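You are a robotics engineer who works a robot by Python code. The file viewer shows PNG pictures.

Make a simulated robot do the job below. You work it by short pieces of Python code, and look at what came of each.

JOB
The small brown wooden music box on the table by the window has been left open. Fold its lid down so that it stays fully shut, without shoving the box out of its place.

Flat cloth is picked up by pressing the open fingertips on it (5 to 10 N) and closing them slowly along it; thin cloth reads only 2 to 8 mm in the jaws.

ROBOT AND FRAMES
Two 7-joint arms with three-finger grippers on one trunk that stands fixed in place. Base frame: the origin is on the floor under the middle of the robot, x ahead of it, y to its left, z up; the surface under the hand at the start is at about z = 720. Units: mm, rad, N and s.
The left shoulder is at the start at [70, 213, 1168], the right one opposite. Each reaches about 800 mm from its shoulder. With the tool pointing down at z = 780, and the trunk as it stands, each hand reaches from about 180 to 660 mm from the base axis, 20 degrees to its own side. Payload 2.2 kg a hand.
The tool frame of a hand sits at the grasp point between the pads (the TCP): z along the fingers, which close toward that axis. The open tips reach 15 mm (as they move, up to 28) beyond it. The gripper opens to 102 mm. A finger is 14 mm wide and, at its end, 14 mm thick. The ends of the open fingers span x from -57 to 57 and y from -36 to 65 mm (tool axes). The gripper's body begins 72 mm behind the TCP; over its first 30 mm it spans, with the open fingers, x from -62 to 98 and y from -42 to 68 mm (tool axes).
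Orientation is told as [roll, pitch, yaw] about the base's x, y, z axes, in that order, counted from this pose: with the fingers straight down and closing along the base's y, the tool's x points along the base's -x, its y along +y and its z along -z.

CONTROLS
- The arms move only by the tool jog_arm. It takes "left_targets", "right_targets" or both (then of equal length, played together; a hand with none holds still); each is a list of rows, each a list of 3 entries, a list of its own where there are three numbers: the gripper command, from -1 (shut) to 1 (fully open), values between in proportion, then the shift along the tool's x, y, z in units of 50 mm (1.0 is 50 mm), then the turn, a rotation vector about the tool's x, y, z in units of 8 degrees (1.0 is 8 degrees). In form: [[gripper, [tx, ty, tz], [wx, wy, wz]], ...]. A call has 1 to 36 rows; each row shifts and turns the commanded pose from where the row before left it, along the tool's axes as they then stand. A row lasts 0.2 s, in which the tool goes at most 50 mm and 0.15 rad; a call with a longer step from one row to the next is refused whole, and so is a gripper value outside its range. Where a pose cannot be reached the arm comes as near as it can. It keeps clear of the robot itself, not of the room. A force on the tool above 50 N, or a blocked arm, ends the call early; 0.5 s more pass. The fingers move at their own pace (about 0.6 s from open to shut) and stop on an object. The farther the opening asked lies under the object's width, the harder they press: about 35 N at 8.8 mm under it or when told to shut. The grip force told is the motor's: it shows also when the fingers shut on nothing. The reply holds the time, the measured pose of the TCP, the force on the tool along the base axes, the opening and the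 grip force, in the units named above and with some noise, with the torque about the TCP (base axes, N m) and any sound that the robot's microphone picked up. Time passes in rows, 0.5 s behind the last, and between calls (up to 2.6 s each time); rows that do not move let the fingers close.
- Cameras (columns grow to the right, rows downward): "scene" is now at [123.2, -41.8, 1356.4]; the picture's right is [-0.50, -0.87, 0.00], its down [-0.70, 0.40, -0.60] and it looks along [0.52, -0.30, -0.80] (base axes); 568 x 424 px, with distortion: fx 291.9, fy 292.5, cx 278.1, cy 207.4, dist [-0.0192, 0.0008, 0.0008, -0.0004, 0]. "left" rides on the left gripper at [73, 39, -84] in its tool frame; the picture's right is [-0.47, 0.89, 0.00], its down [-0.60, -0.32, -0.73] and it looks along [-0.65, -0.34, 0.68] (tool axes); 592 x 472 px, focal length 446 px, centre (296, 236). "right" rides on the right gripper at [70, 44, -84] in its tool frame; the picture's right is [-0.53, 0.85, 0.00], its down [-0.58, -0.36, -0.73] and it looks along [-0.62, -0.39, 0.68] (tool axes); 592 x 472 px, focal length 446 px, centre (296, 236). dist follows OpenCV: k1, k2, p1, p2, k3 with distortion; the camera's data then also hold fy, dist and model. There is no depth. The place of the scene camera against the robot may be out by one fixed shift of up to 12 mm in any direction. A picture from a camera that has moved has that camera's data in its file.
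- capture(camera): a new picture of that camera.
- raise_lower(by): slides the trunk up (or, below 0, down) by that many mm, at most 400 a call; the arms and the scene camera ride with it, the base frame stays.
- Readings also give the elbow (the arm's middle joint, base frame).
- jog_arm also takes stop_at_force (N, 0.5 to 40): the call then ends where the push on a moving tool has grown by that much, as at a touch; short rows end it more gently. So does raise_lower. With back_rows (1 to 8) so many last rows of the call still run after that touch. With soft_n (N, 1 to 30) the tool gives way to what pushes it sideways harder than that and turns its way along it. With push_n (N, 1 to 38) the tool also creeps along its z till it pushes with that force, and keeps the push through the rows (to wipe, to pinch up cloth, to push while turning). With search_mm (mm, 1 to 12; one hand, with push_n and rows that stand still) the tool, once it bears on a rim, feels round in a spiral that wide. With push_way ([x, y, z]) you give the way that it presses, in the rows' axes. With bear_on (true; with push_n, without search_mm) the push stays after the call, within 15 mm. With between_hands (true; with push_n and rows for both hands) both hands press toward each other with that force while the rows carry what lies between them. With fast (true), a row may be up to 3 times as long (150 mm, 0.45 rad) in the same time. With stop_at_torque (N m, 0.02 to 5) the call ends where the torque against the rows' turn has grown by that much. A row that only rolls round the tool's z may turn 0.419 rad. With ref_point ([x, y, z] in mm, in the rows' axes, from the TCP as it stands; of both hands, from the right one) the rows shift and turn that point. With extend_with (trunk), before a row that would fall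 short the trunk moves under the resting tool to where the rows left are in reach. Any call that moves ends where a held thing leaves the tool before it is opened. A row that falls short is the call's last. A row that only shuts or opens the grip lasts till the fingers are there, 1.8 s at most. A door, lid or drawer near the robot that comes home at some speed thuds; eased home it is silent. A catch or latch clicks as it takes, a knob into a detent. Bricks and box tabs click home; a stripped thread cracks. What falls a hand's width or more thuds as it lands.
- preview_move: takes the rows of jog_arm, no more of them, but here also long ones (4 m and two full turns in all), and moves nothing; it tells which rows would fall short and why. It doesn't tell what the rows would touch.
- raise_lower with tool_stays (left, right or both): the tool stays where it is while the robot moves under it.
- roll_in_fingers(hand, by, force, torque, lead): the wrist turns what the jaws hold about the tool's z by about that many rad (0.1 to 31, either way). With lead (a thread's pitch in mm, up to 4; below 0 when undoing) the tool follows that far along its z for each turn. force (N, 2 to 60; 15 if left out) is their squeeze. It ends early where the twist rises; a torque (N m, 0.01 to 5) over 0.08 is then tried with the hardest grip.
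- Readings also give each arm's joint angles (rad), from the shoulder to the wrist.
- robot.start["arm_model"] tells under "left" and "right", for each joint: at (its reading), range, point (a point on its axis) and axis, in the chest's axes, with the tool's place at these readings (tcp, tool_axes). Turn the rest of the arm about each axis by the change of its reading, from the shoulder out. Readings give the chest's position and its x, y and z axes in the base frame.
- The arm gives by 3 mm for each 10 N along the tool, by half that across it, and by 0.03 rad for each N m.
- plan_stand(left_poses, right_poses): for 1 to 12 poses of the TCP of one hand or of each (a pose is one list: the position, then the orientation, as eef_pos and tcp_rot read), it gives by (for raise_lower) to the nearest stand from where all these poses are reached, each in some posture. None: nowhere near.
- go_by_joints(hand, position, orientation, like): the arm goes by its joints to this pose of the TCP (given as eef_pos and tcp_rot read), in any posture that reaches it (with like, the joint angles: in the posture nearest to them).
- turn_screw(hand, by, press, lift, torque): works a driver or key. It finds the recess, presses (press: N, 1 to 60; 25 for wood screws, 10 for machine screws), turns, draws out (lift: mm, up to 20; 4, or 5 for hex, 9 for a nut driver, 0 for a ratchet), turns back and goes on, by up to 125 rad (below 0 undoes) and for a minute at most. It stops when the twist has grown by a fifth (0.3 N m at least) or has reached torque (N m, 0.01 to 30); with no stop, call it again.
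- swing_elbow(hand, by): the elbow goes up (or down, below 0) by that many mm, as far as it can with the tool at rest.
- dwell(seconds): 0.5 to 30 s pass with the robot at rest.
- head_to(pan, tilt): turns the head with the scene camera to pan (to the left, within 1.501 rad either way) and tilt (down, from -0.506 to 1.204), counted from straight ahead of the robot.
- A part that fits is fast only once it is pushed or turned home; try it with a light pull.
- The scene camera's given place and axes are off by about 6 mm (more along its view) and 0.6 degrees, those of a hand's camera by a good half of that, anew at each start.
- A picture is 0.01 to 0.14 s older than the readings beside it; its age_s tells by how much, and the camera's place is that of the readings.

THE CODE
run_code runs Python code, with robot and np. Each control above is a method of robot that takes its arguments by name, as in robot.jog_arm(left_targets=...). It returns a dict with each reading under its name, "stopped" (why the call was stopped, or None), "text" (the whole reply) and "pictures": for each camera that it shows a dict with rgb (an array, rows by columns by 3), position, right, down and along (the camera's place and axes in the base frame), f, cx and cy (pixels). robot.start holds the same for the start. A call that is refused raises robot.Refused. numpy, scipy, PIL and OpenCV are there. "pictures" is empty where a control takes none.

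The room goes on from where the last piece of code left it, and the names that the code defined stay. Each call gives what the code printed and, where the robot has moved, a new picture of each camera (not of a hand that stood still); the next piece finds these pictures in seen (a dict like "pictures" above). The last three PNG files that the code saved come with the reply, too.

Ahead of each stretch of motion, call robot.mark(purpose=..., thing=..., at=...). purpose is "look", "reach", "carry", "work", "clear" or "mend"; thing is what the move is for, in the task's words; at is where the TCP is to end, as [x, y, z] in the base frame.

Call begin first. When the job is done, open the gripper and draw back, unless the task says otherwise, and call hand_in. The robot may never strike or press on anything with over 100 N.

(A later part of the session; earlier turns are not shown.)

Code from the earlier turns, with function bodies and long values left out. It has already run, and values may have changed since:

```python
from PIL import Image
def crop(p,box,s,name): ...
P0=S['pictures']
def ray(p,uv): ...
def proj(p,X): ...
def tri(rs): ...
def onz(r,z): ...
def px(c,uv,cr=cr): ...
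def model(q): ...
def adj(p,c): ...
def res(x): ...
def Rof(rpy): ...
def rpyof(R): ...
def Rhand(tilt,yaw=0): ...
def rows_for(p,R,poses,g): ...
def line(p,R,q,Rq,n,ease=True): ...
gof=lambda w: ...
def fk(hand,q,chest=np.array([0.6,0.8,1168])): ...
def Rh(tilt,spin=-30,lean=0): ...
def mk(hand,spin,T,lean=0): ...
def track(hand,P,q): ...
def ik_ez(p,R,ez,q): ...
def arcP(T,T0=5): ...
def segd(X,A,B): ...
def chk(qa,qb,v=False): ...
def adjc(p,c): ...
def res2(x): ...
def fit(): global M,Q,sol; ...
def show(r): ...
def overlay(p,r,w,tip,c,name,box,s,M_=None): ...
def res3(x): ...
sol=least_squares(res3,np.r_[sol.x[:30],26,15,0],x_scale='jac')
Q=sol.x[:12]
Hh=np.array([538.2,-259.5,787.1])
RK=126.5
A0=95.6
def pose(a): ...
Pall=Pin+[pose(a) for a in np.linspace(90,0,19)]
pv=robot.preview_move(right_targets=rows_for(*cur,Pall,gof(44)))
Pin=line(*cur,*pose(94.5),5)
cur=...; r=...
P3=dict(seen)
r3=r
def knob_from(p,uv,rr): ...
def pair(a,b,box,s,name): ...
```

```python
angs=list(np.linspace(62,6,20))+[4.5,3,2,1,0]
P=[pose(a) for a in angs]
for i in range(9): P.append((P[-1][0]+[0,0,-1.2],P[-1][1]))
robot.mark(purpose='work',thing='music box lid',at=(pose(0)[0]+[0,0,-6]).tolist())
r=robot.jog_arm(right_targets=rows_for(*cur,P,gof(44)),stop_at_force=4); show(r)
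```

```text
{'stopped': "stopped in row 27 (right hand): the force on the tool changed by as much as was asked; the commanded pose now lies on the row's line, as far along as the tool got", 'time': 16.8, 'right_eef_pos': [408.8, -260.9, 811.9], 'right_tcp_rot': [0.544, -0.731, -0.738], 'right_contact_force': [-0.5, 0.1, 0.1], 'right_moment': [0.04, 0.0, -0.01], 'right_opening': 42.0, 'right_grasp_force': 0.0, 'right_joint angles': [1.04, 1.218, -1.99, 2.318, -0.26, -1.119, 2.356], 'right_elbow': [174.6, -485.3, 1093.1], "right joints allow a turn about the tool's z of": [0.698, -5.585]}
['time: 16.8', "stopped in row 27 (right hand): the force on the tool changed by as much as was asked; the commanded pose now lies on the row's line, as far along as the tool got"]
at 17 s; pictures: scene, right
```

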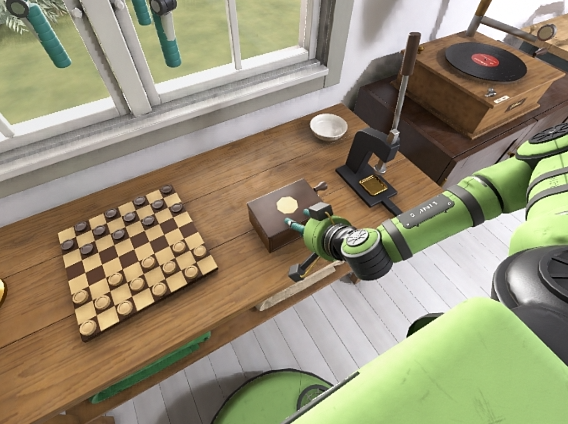

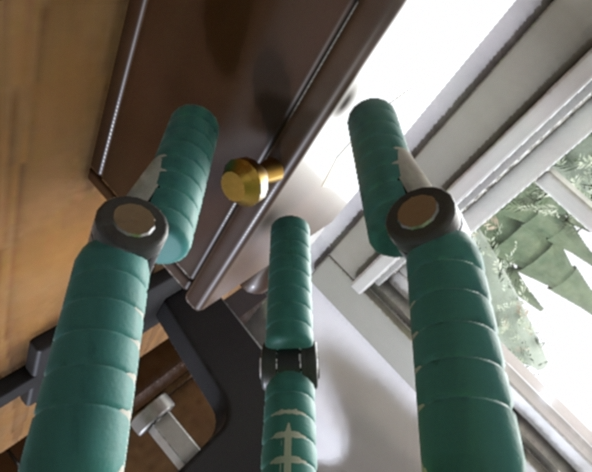

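```python
P4=dict(seen); r4=r
knob_from(P4['right'],(243,182),r4)
pair(P0['scene'],P4['scene'],(230,135,340,260),6,'a.png')
crop(P4['right'],(130,60,400,340),4,'b.png')
Qc=Q.copy(); Qc[7]=0;Qc[8]=0;Qc[9]=0; Mc=model(Qc)
overlay(P4['right'],r4,44,27,sol.x[24:30],'c.png',(70,60,400,340),4,Mc)
```

```text
knob [ 409.253 -259.4    794.2  ] rad 129.14220560433967 ang 3.151578776278903 n,d -13.356457541710771 11.62266072576899
at 17 s; pictures: a.png, b.png, c.png
```

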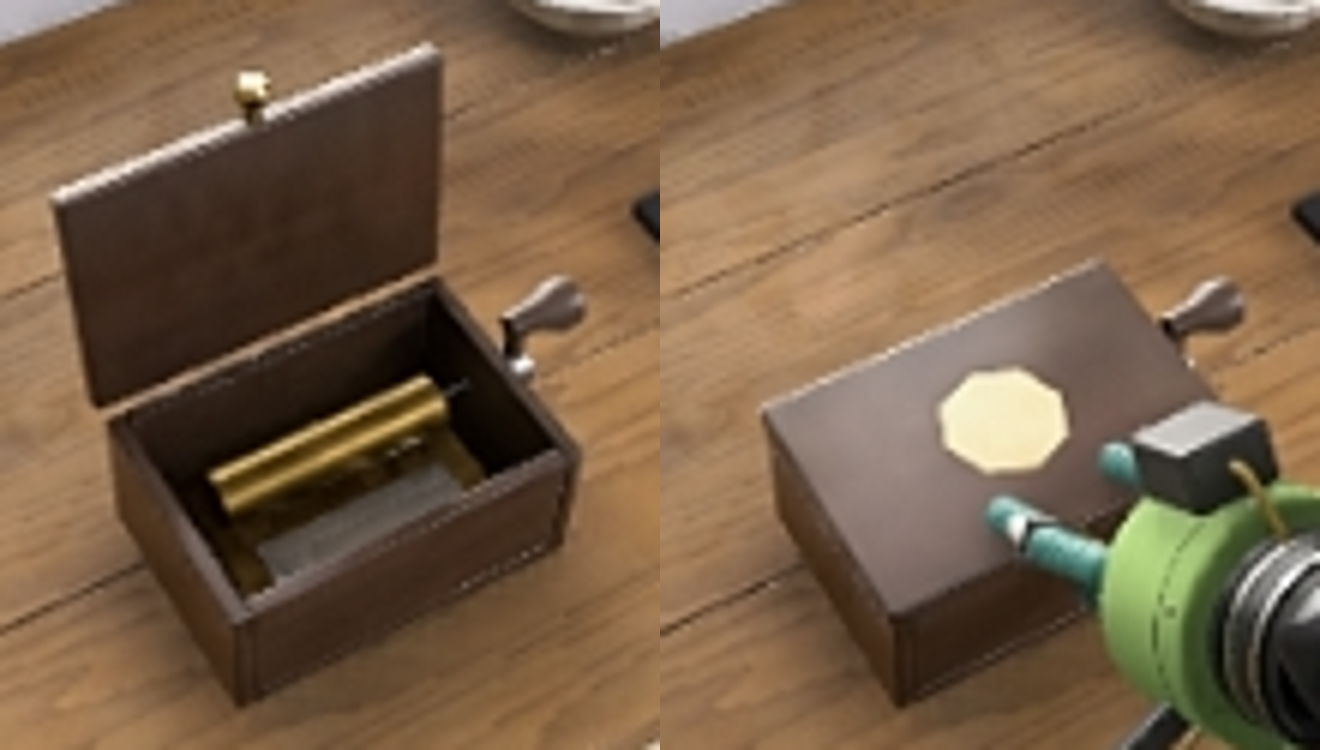

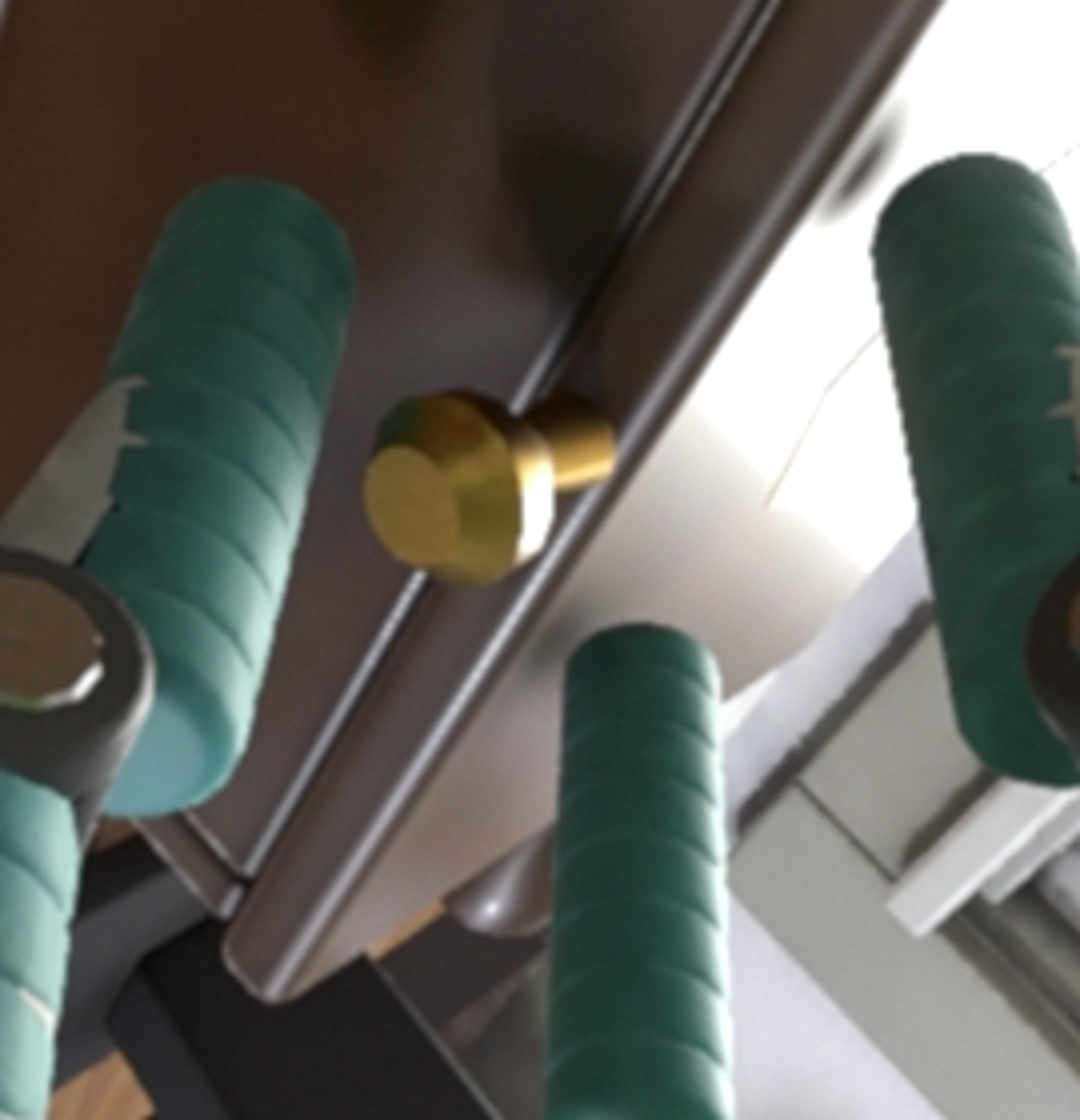

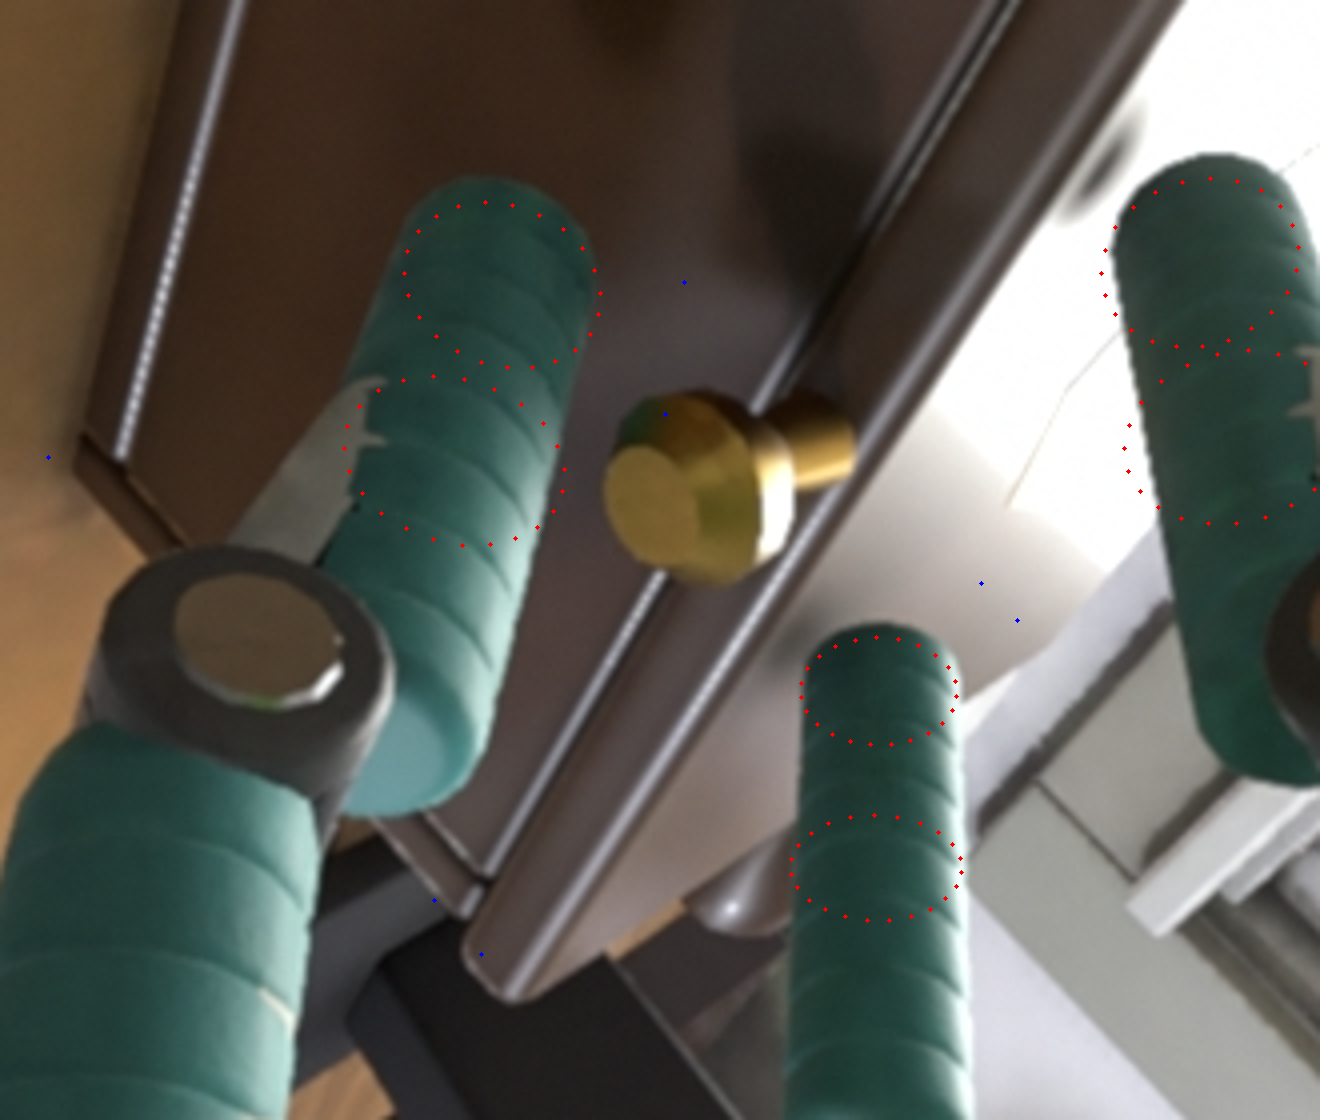

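```python
pc=np.array(r4['right_eef_pos']); Rc=Rof(r4['right_tcp_rot'])
way=[([-3,0,2.5],50),([-9,0,7],50),([-17,0,14],49),([-23,0,27],45),([-26,0,47],39),([-28,0,72],32),([-29,0,99],25),([-30,0,124],18),([-30,0,142],13),([-30,0,150],11)]
P=[(pc+np.array(d),Rh(T)) for d,T in way]
g=[gof(58),gof(78),1,1,1,1,1,1,1,1]
rows=rows_for(pc,Rc,P,g)
pv=robot.preview_move(right_targets=rows); print(pv['text'])
if 'every row' in pv['text']:
    robot.mark(purpose='clear',thing='music box lid',at=P[-1][0].tolist())
    r=robot.jog_arm(right_targets=rows); show(r)
```

```text
right hand would fall short: row 6, 7, 8, 9, 10 (row 6: joint 4 at its end (1 is at the shoulder); short by 24.0 mm and 0.105 rad; another posture of the arm reaches the last pose; with extend_with the robot looks for a place from which the rows are in reach)
at 17 s; pictures: scene
```

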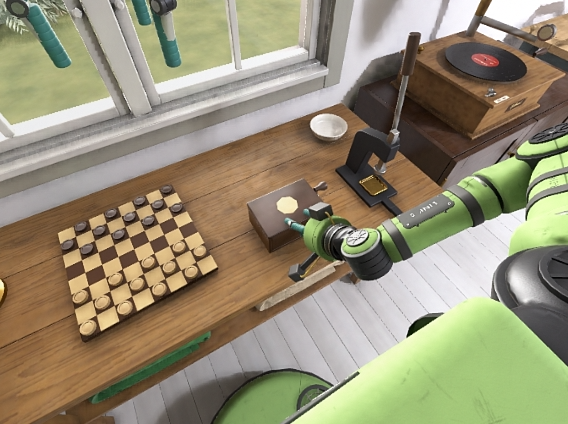

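```python
way=[([-3,0,2.5],50),([-8,0,7],49),([-13,0,13],45),([-15,0,23],38),([-15,-1,40],30),([-13,-4,62],22),([-10,-9,87],14),([-8,-14,111],7),([-7,-18,128],2),([-7,-20,135],0)]
P=[(pc+np.array(d),Rh(T)) for d,T in way]
rows=rows_for(pc,Rc,P,g)
pv=robot.preview_move(right_targets=rows); print(pv['text'])
print(np.array(track('right',P,r4['right_joint angles'])))
if 'every row' in pv['text']:
    robot.mark(purpose='clear',thing='music box lid',at=P[-1][0].tolist())
    r=robot.jog_arm(right_targets=rows); show(r)
```

```text
every row is in reach
[[ 1.048  1.241 -1.992  2.338 -0.249 -1.113  2.343]
 [ 1.06   1.258 -1.992  2.366 -0.219 -1.117  2.32 ]
 [ 1.112  1.282 -1.982  2.402 -0.078 -1.107  2.244]
 [ 1.211  1.3   -1.953  2.427  0.199 -1.098  2.104]
 [ 1.331  1.308 -1.903  2.425  0.542 -1.122  1.935]
 [ 1.443  1.299 -1.84   2.384  0.881 -1.185  1.768]
 [ 1.535  1.273 -1.777  2.303  1.181 -1.283  1.62 ]
 [ 1.602  1.236 -1.73   2.211  1.398 -1.393  1.516]
 [ 1.64   1.205 -1.705  2.134  1.527 -1.478  1.454]
 [ 1.655  1.193 -1.696  2.103  1.574 -1.514  1.431]]
{'stopped': None, 'time': 19.5, 'right_eef_pos': [401.4, -279.6, 947.6], 'right_tcp_rot': [-0.004, 0.002, -0.522], 'right_contact_force': [-0.7, -0.5, 1.0], 'right_moment': [0.03, 0.01, 0.0], 'right_opening': 100.0, 'right_grasp_force': 0.1, 'right_joint angles': [1.7, 1.176, -1.749, 2.096, 1.587, -1.501, 1.435], 'right_elbow': [213.0, -480.2, 1182.0], "right joints allow a turn about the tool's z of": [1.571, -4.363]}
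['time: 19.5']
at 19 s; pictures: scene, right
```

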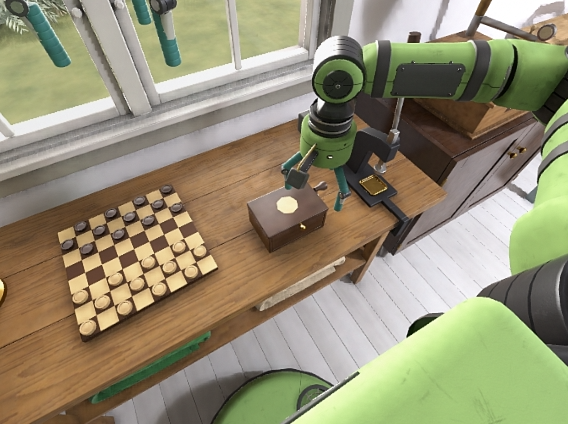

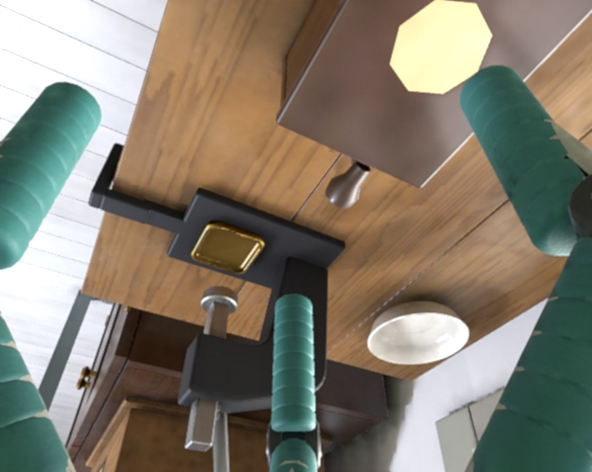

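```python
a=robot.capture(camera='scene')['pictures']['scene']; b=robot.capture(camera='left')['pictures']['left']
pair(P0['scene'],a,(230,135,340,260),6,'a.png')
pair(P0['left'],b,(40,0,280,180),3,'b.png')
```

```text
at 19 s; pictures: a.png, b.png
```

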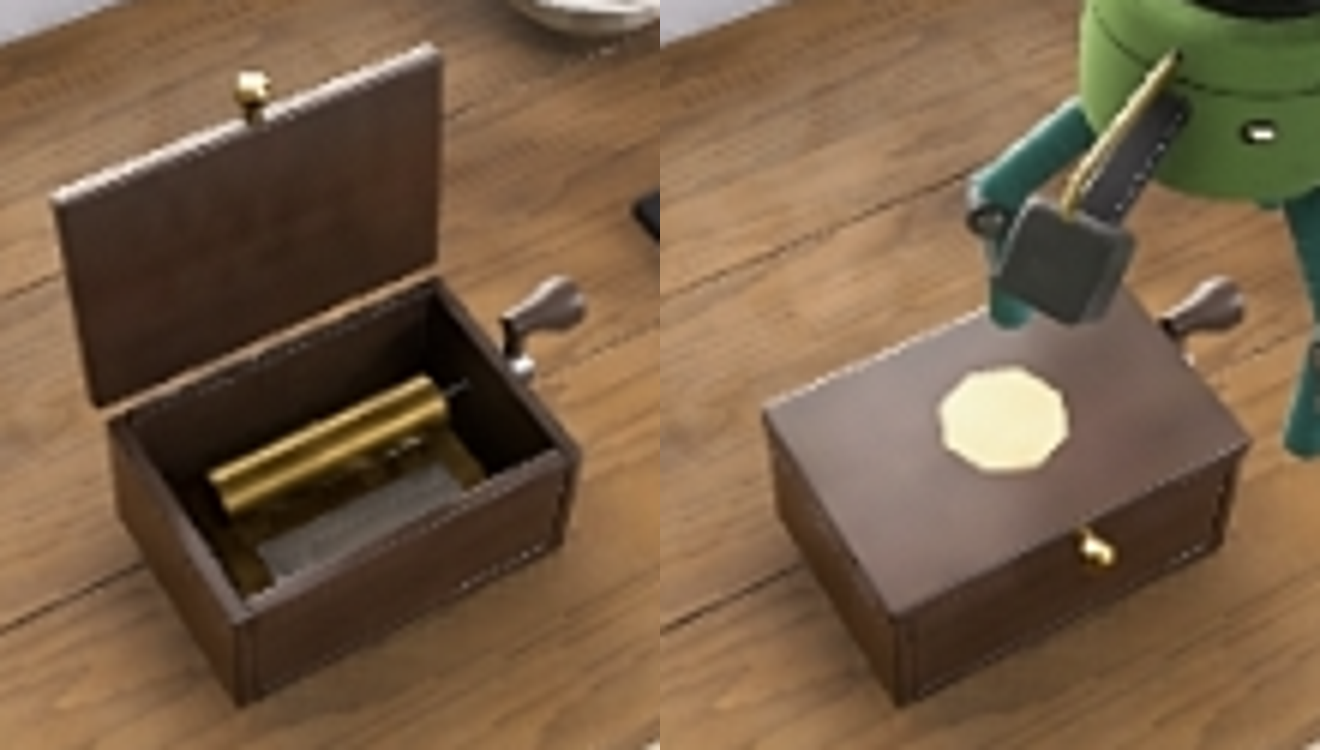

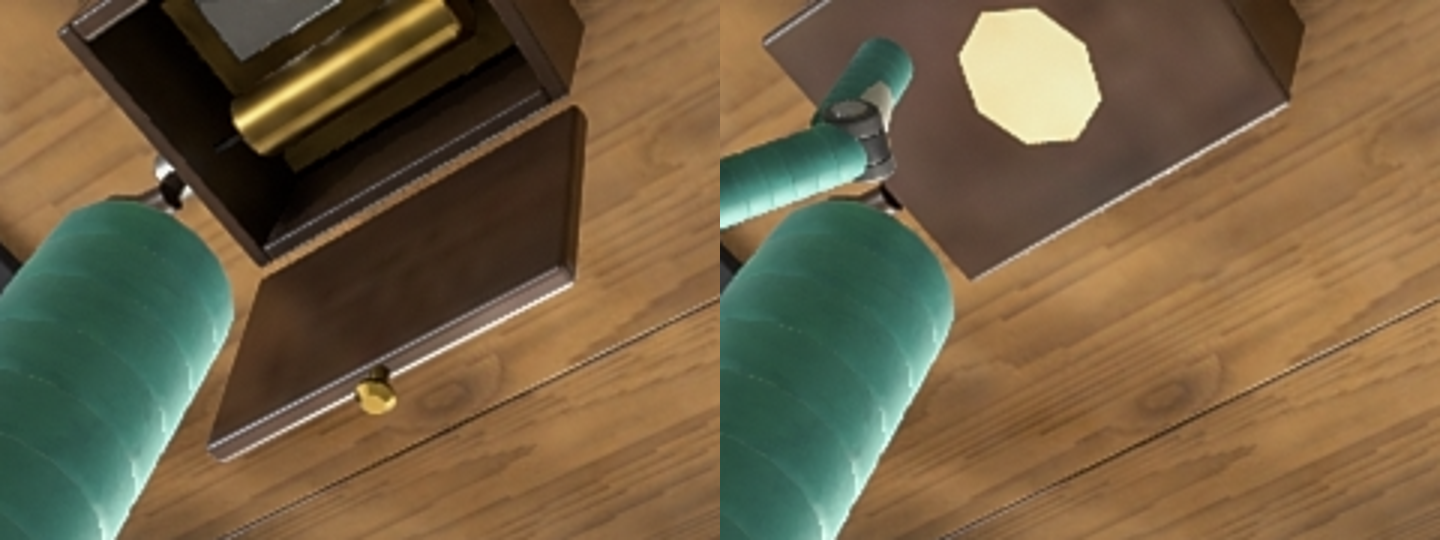

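Request:
hand_in()

```text
Handed in.
```

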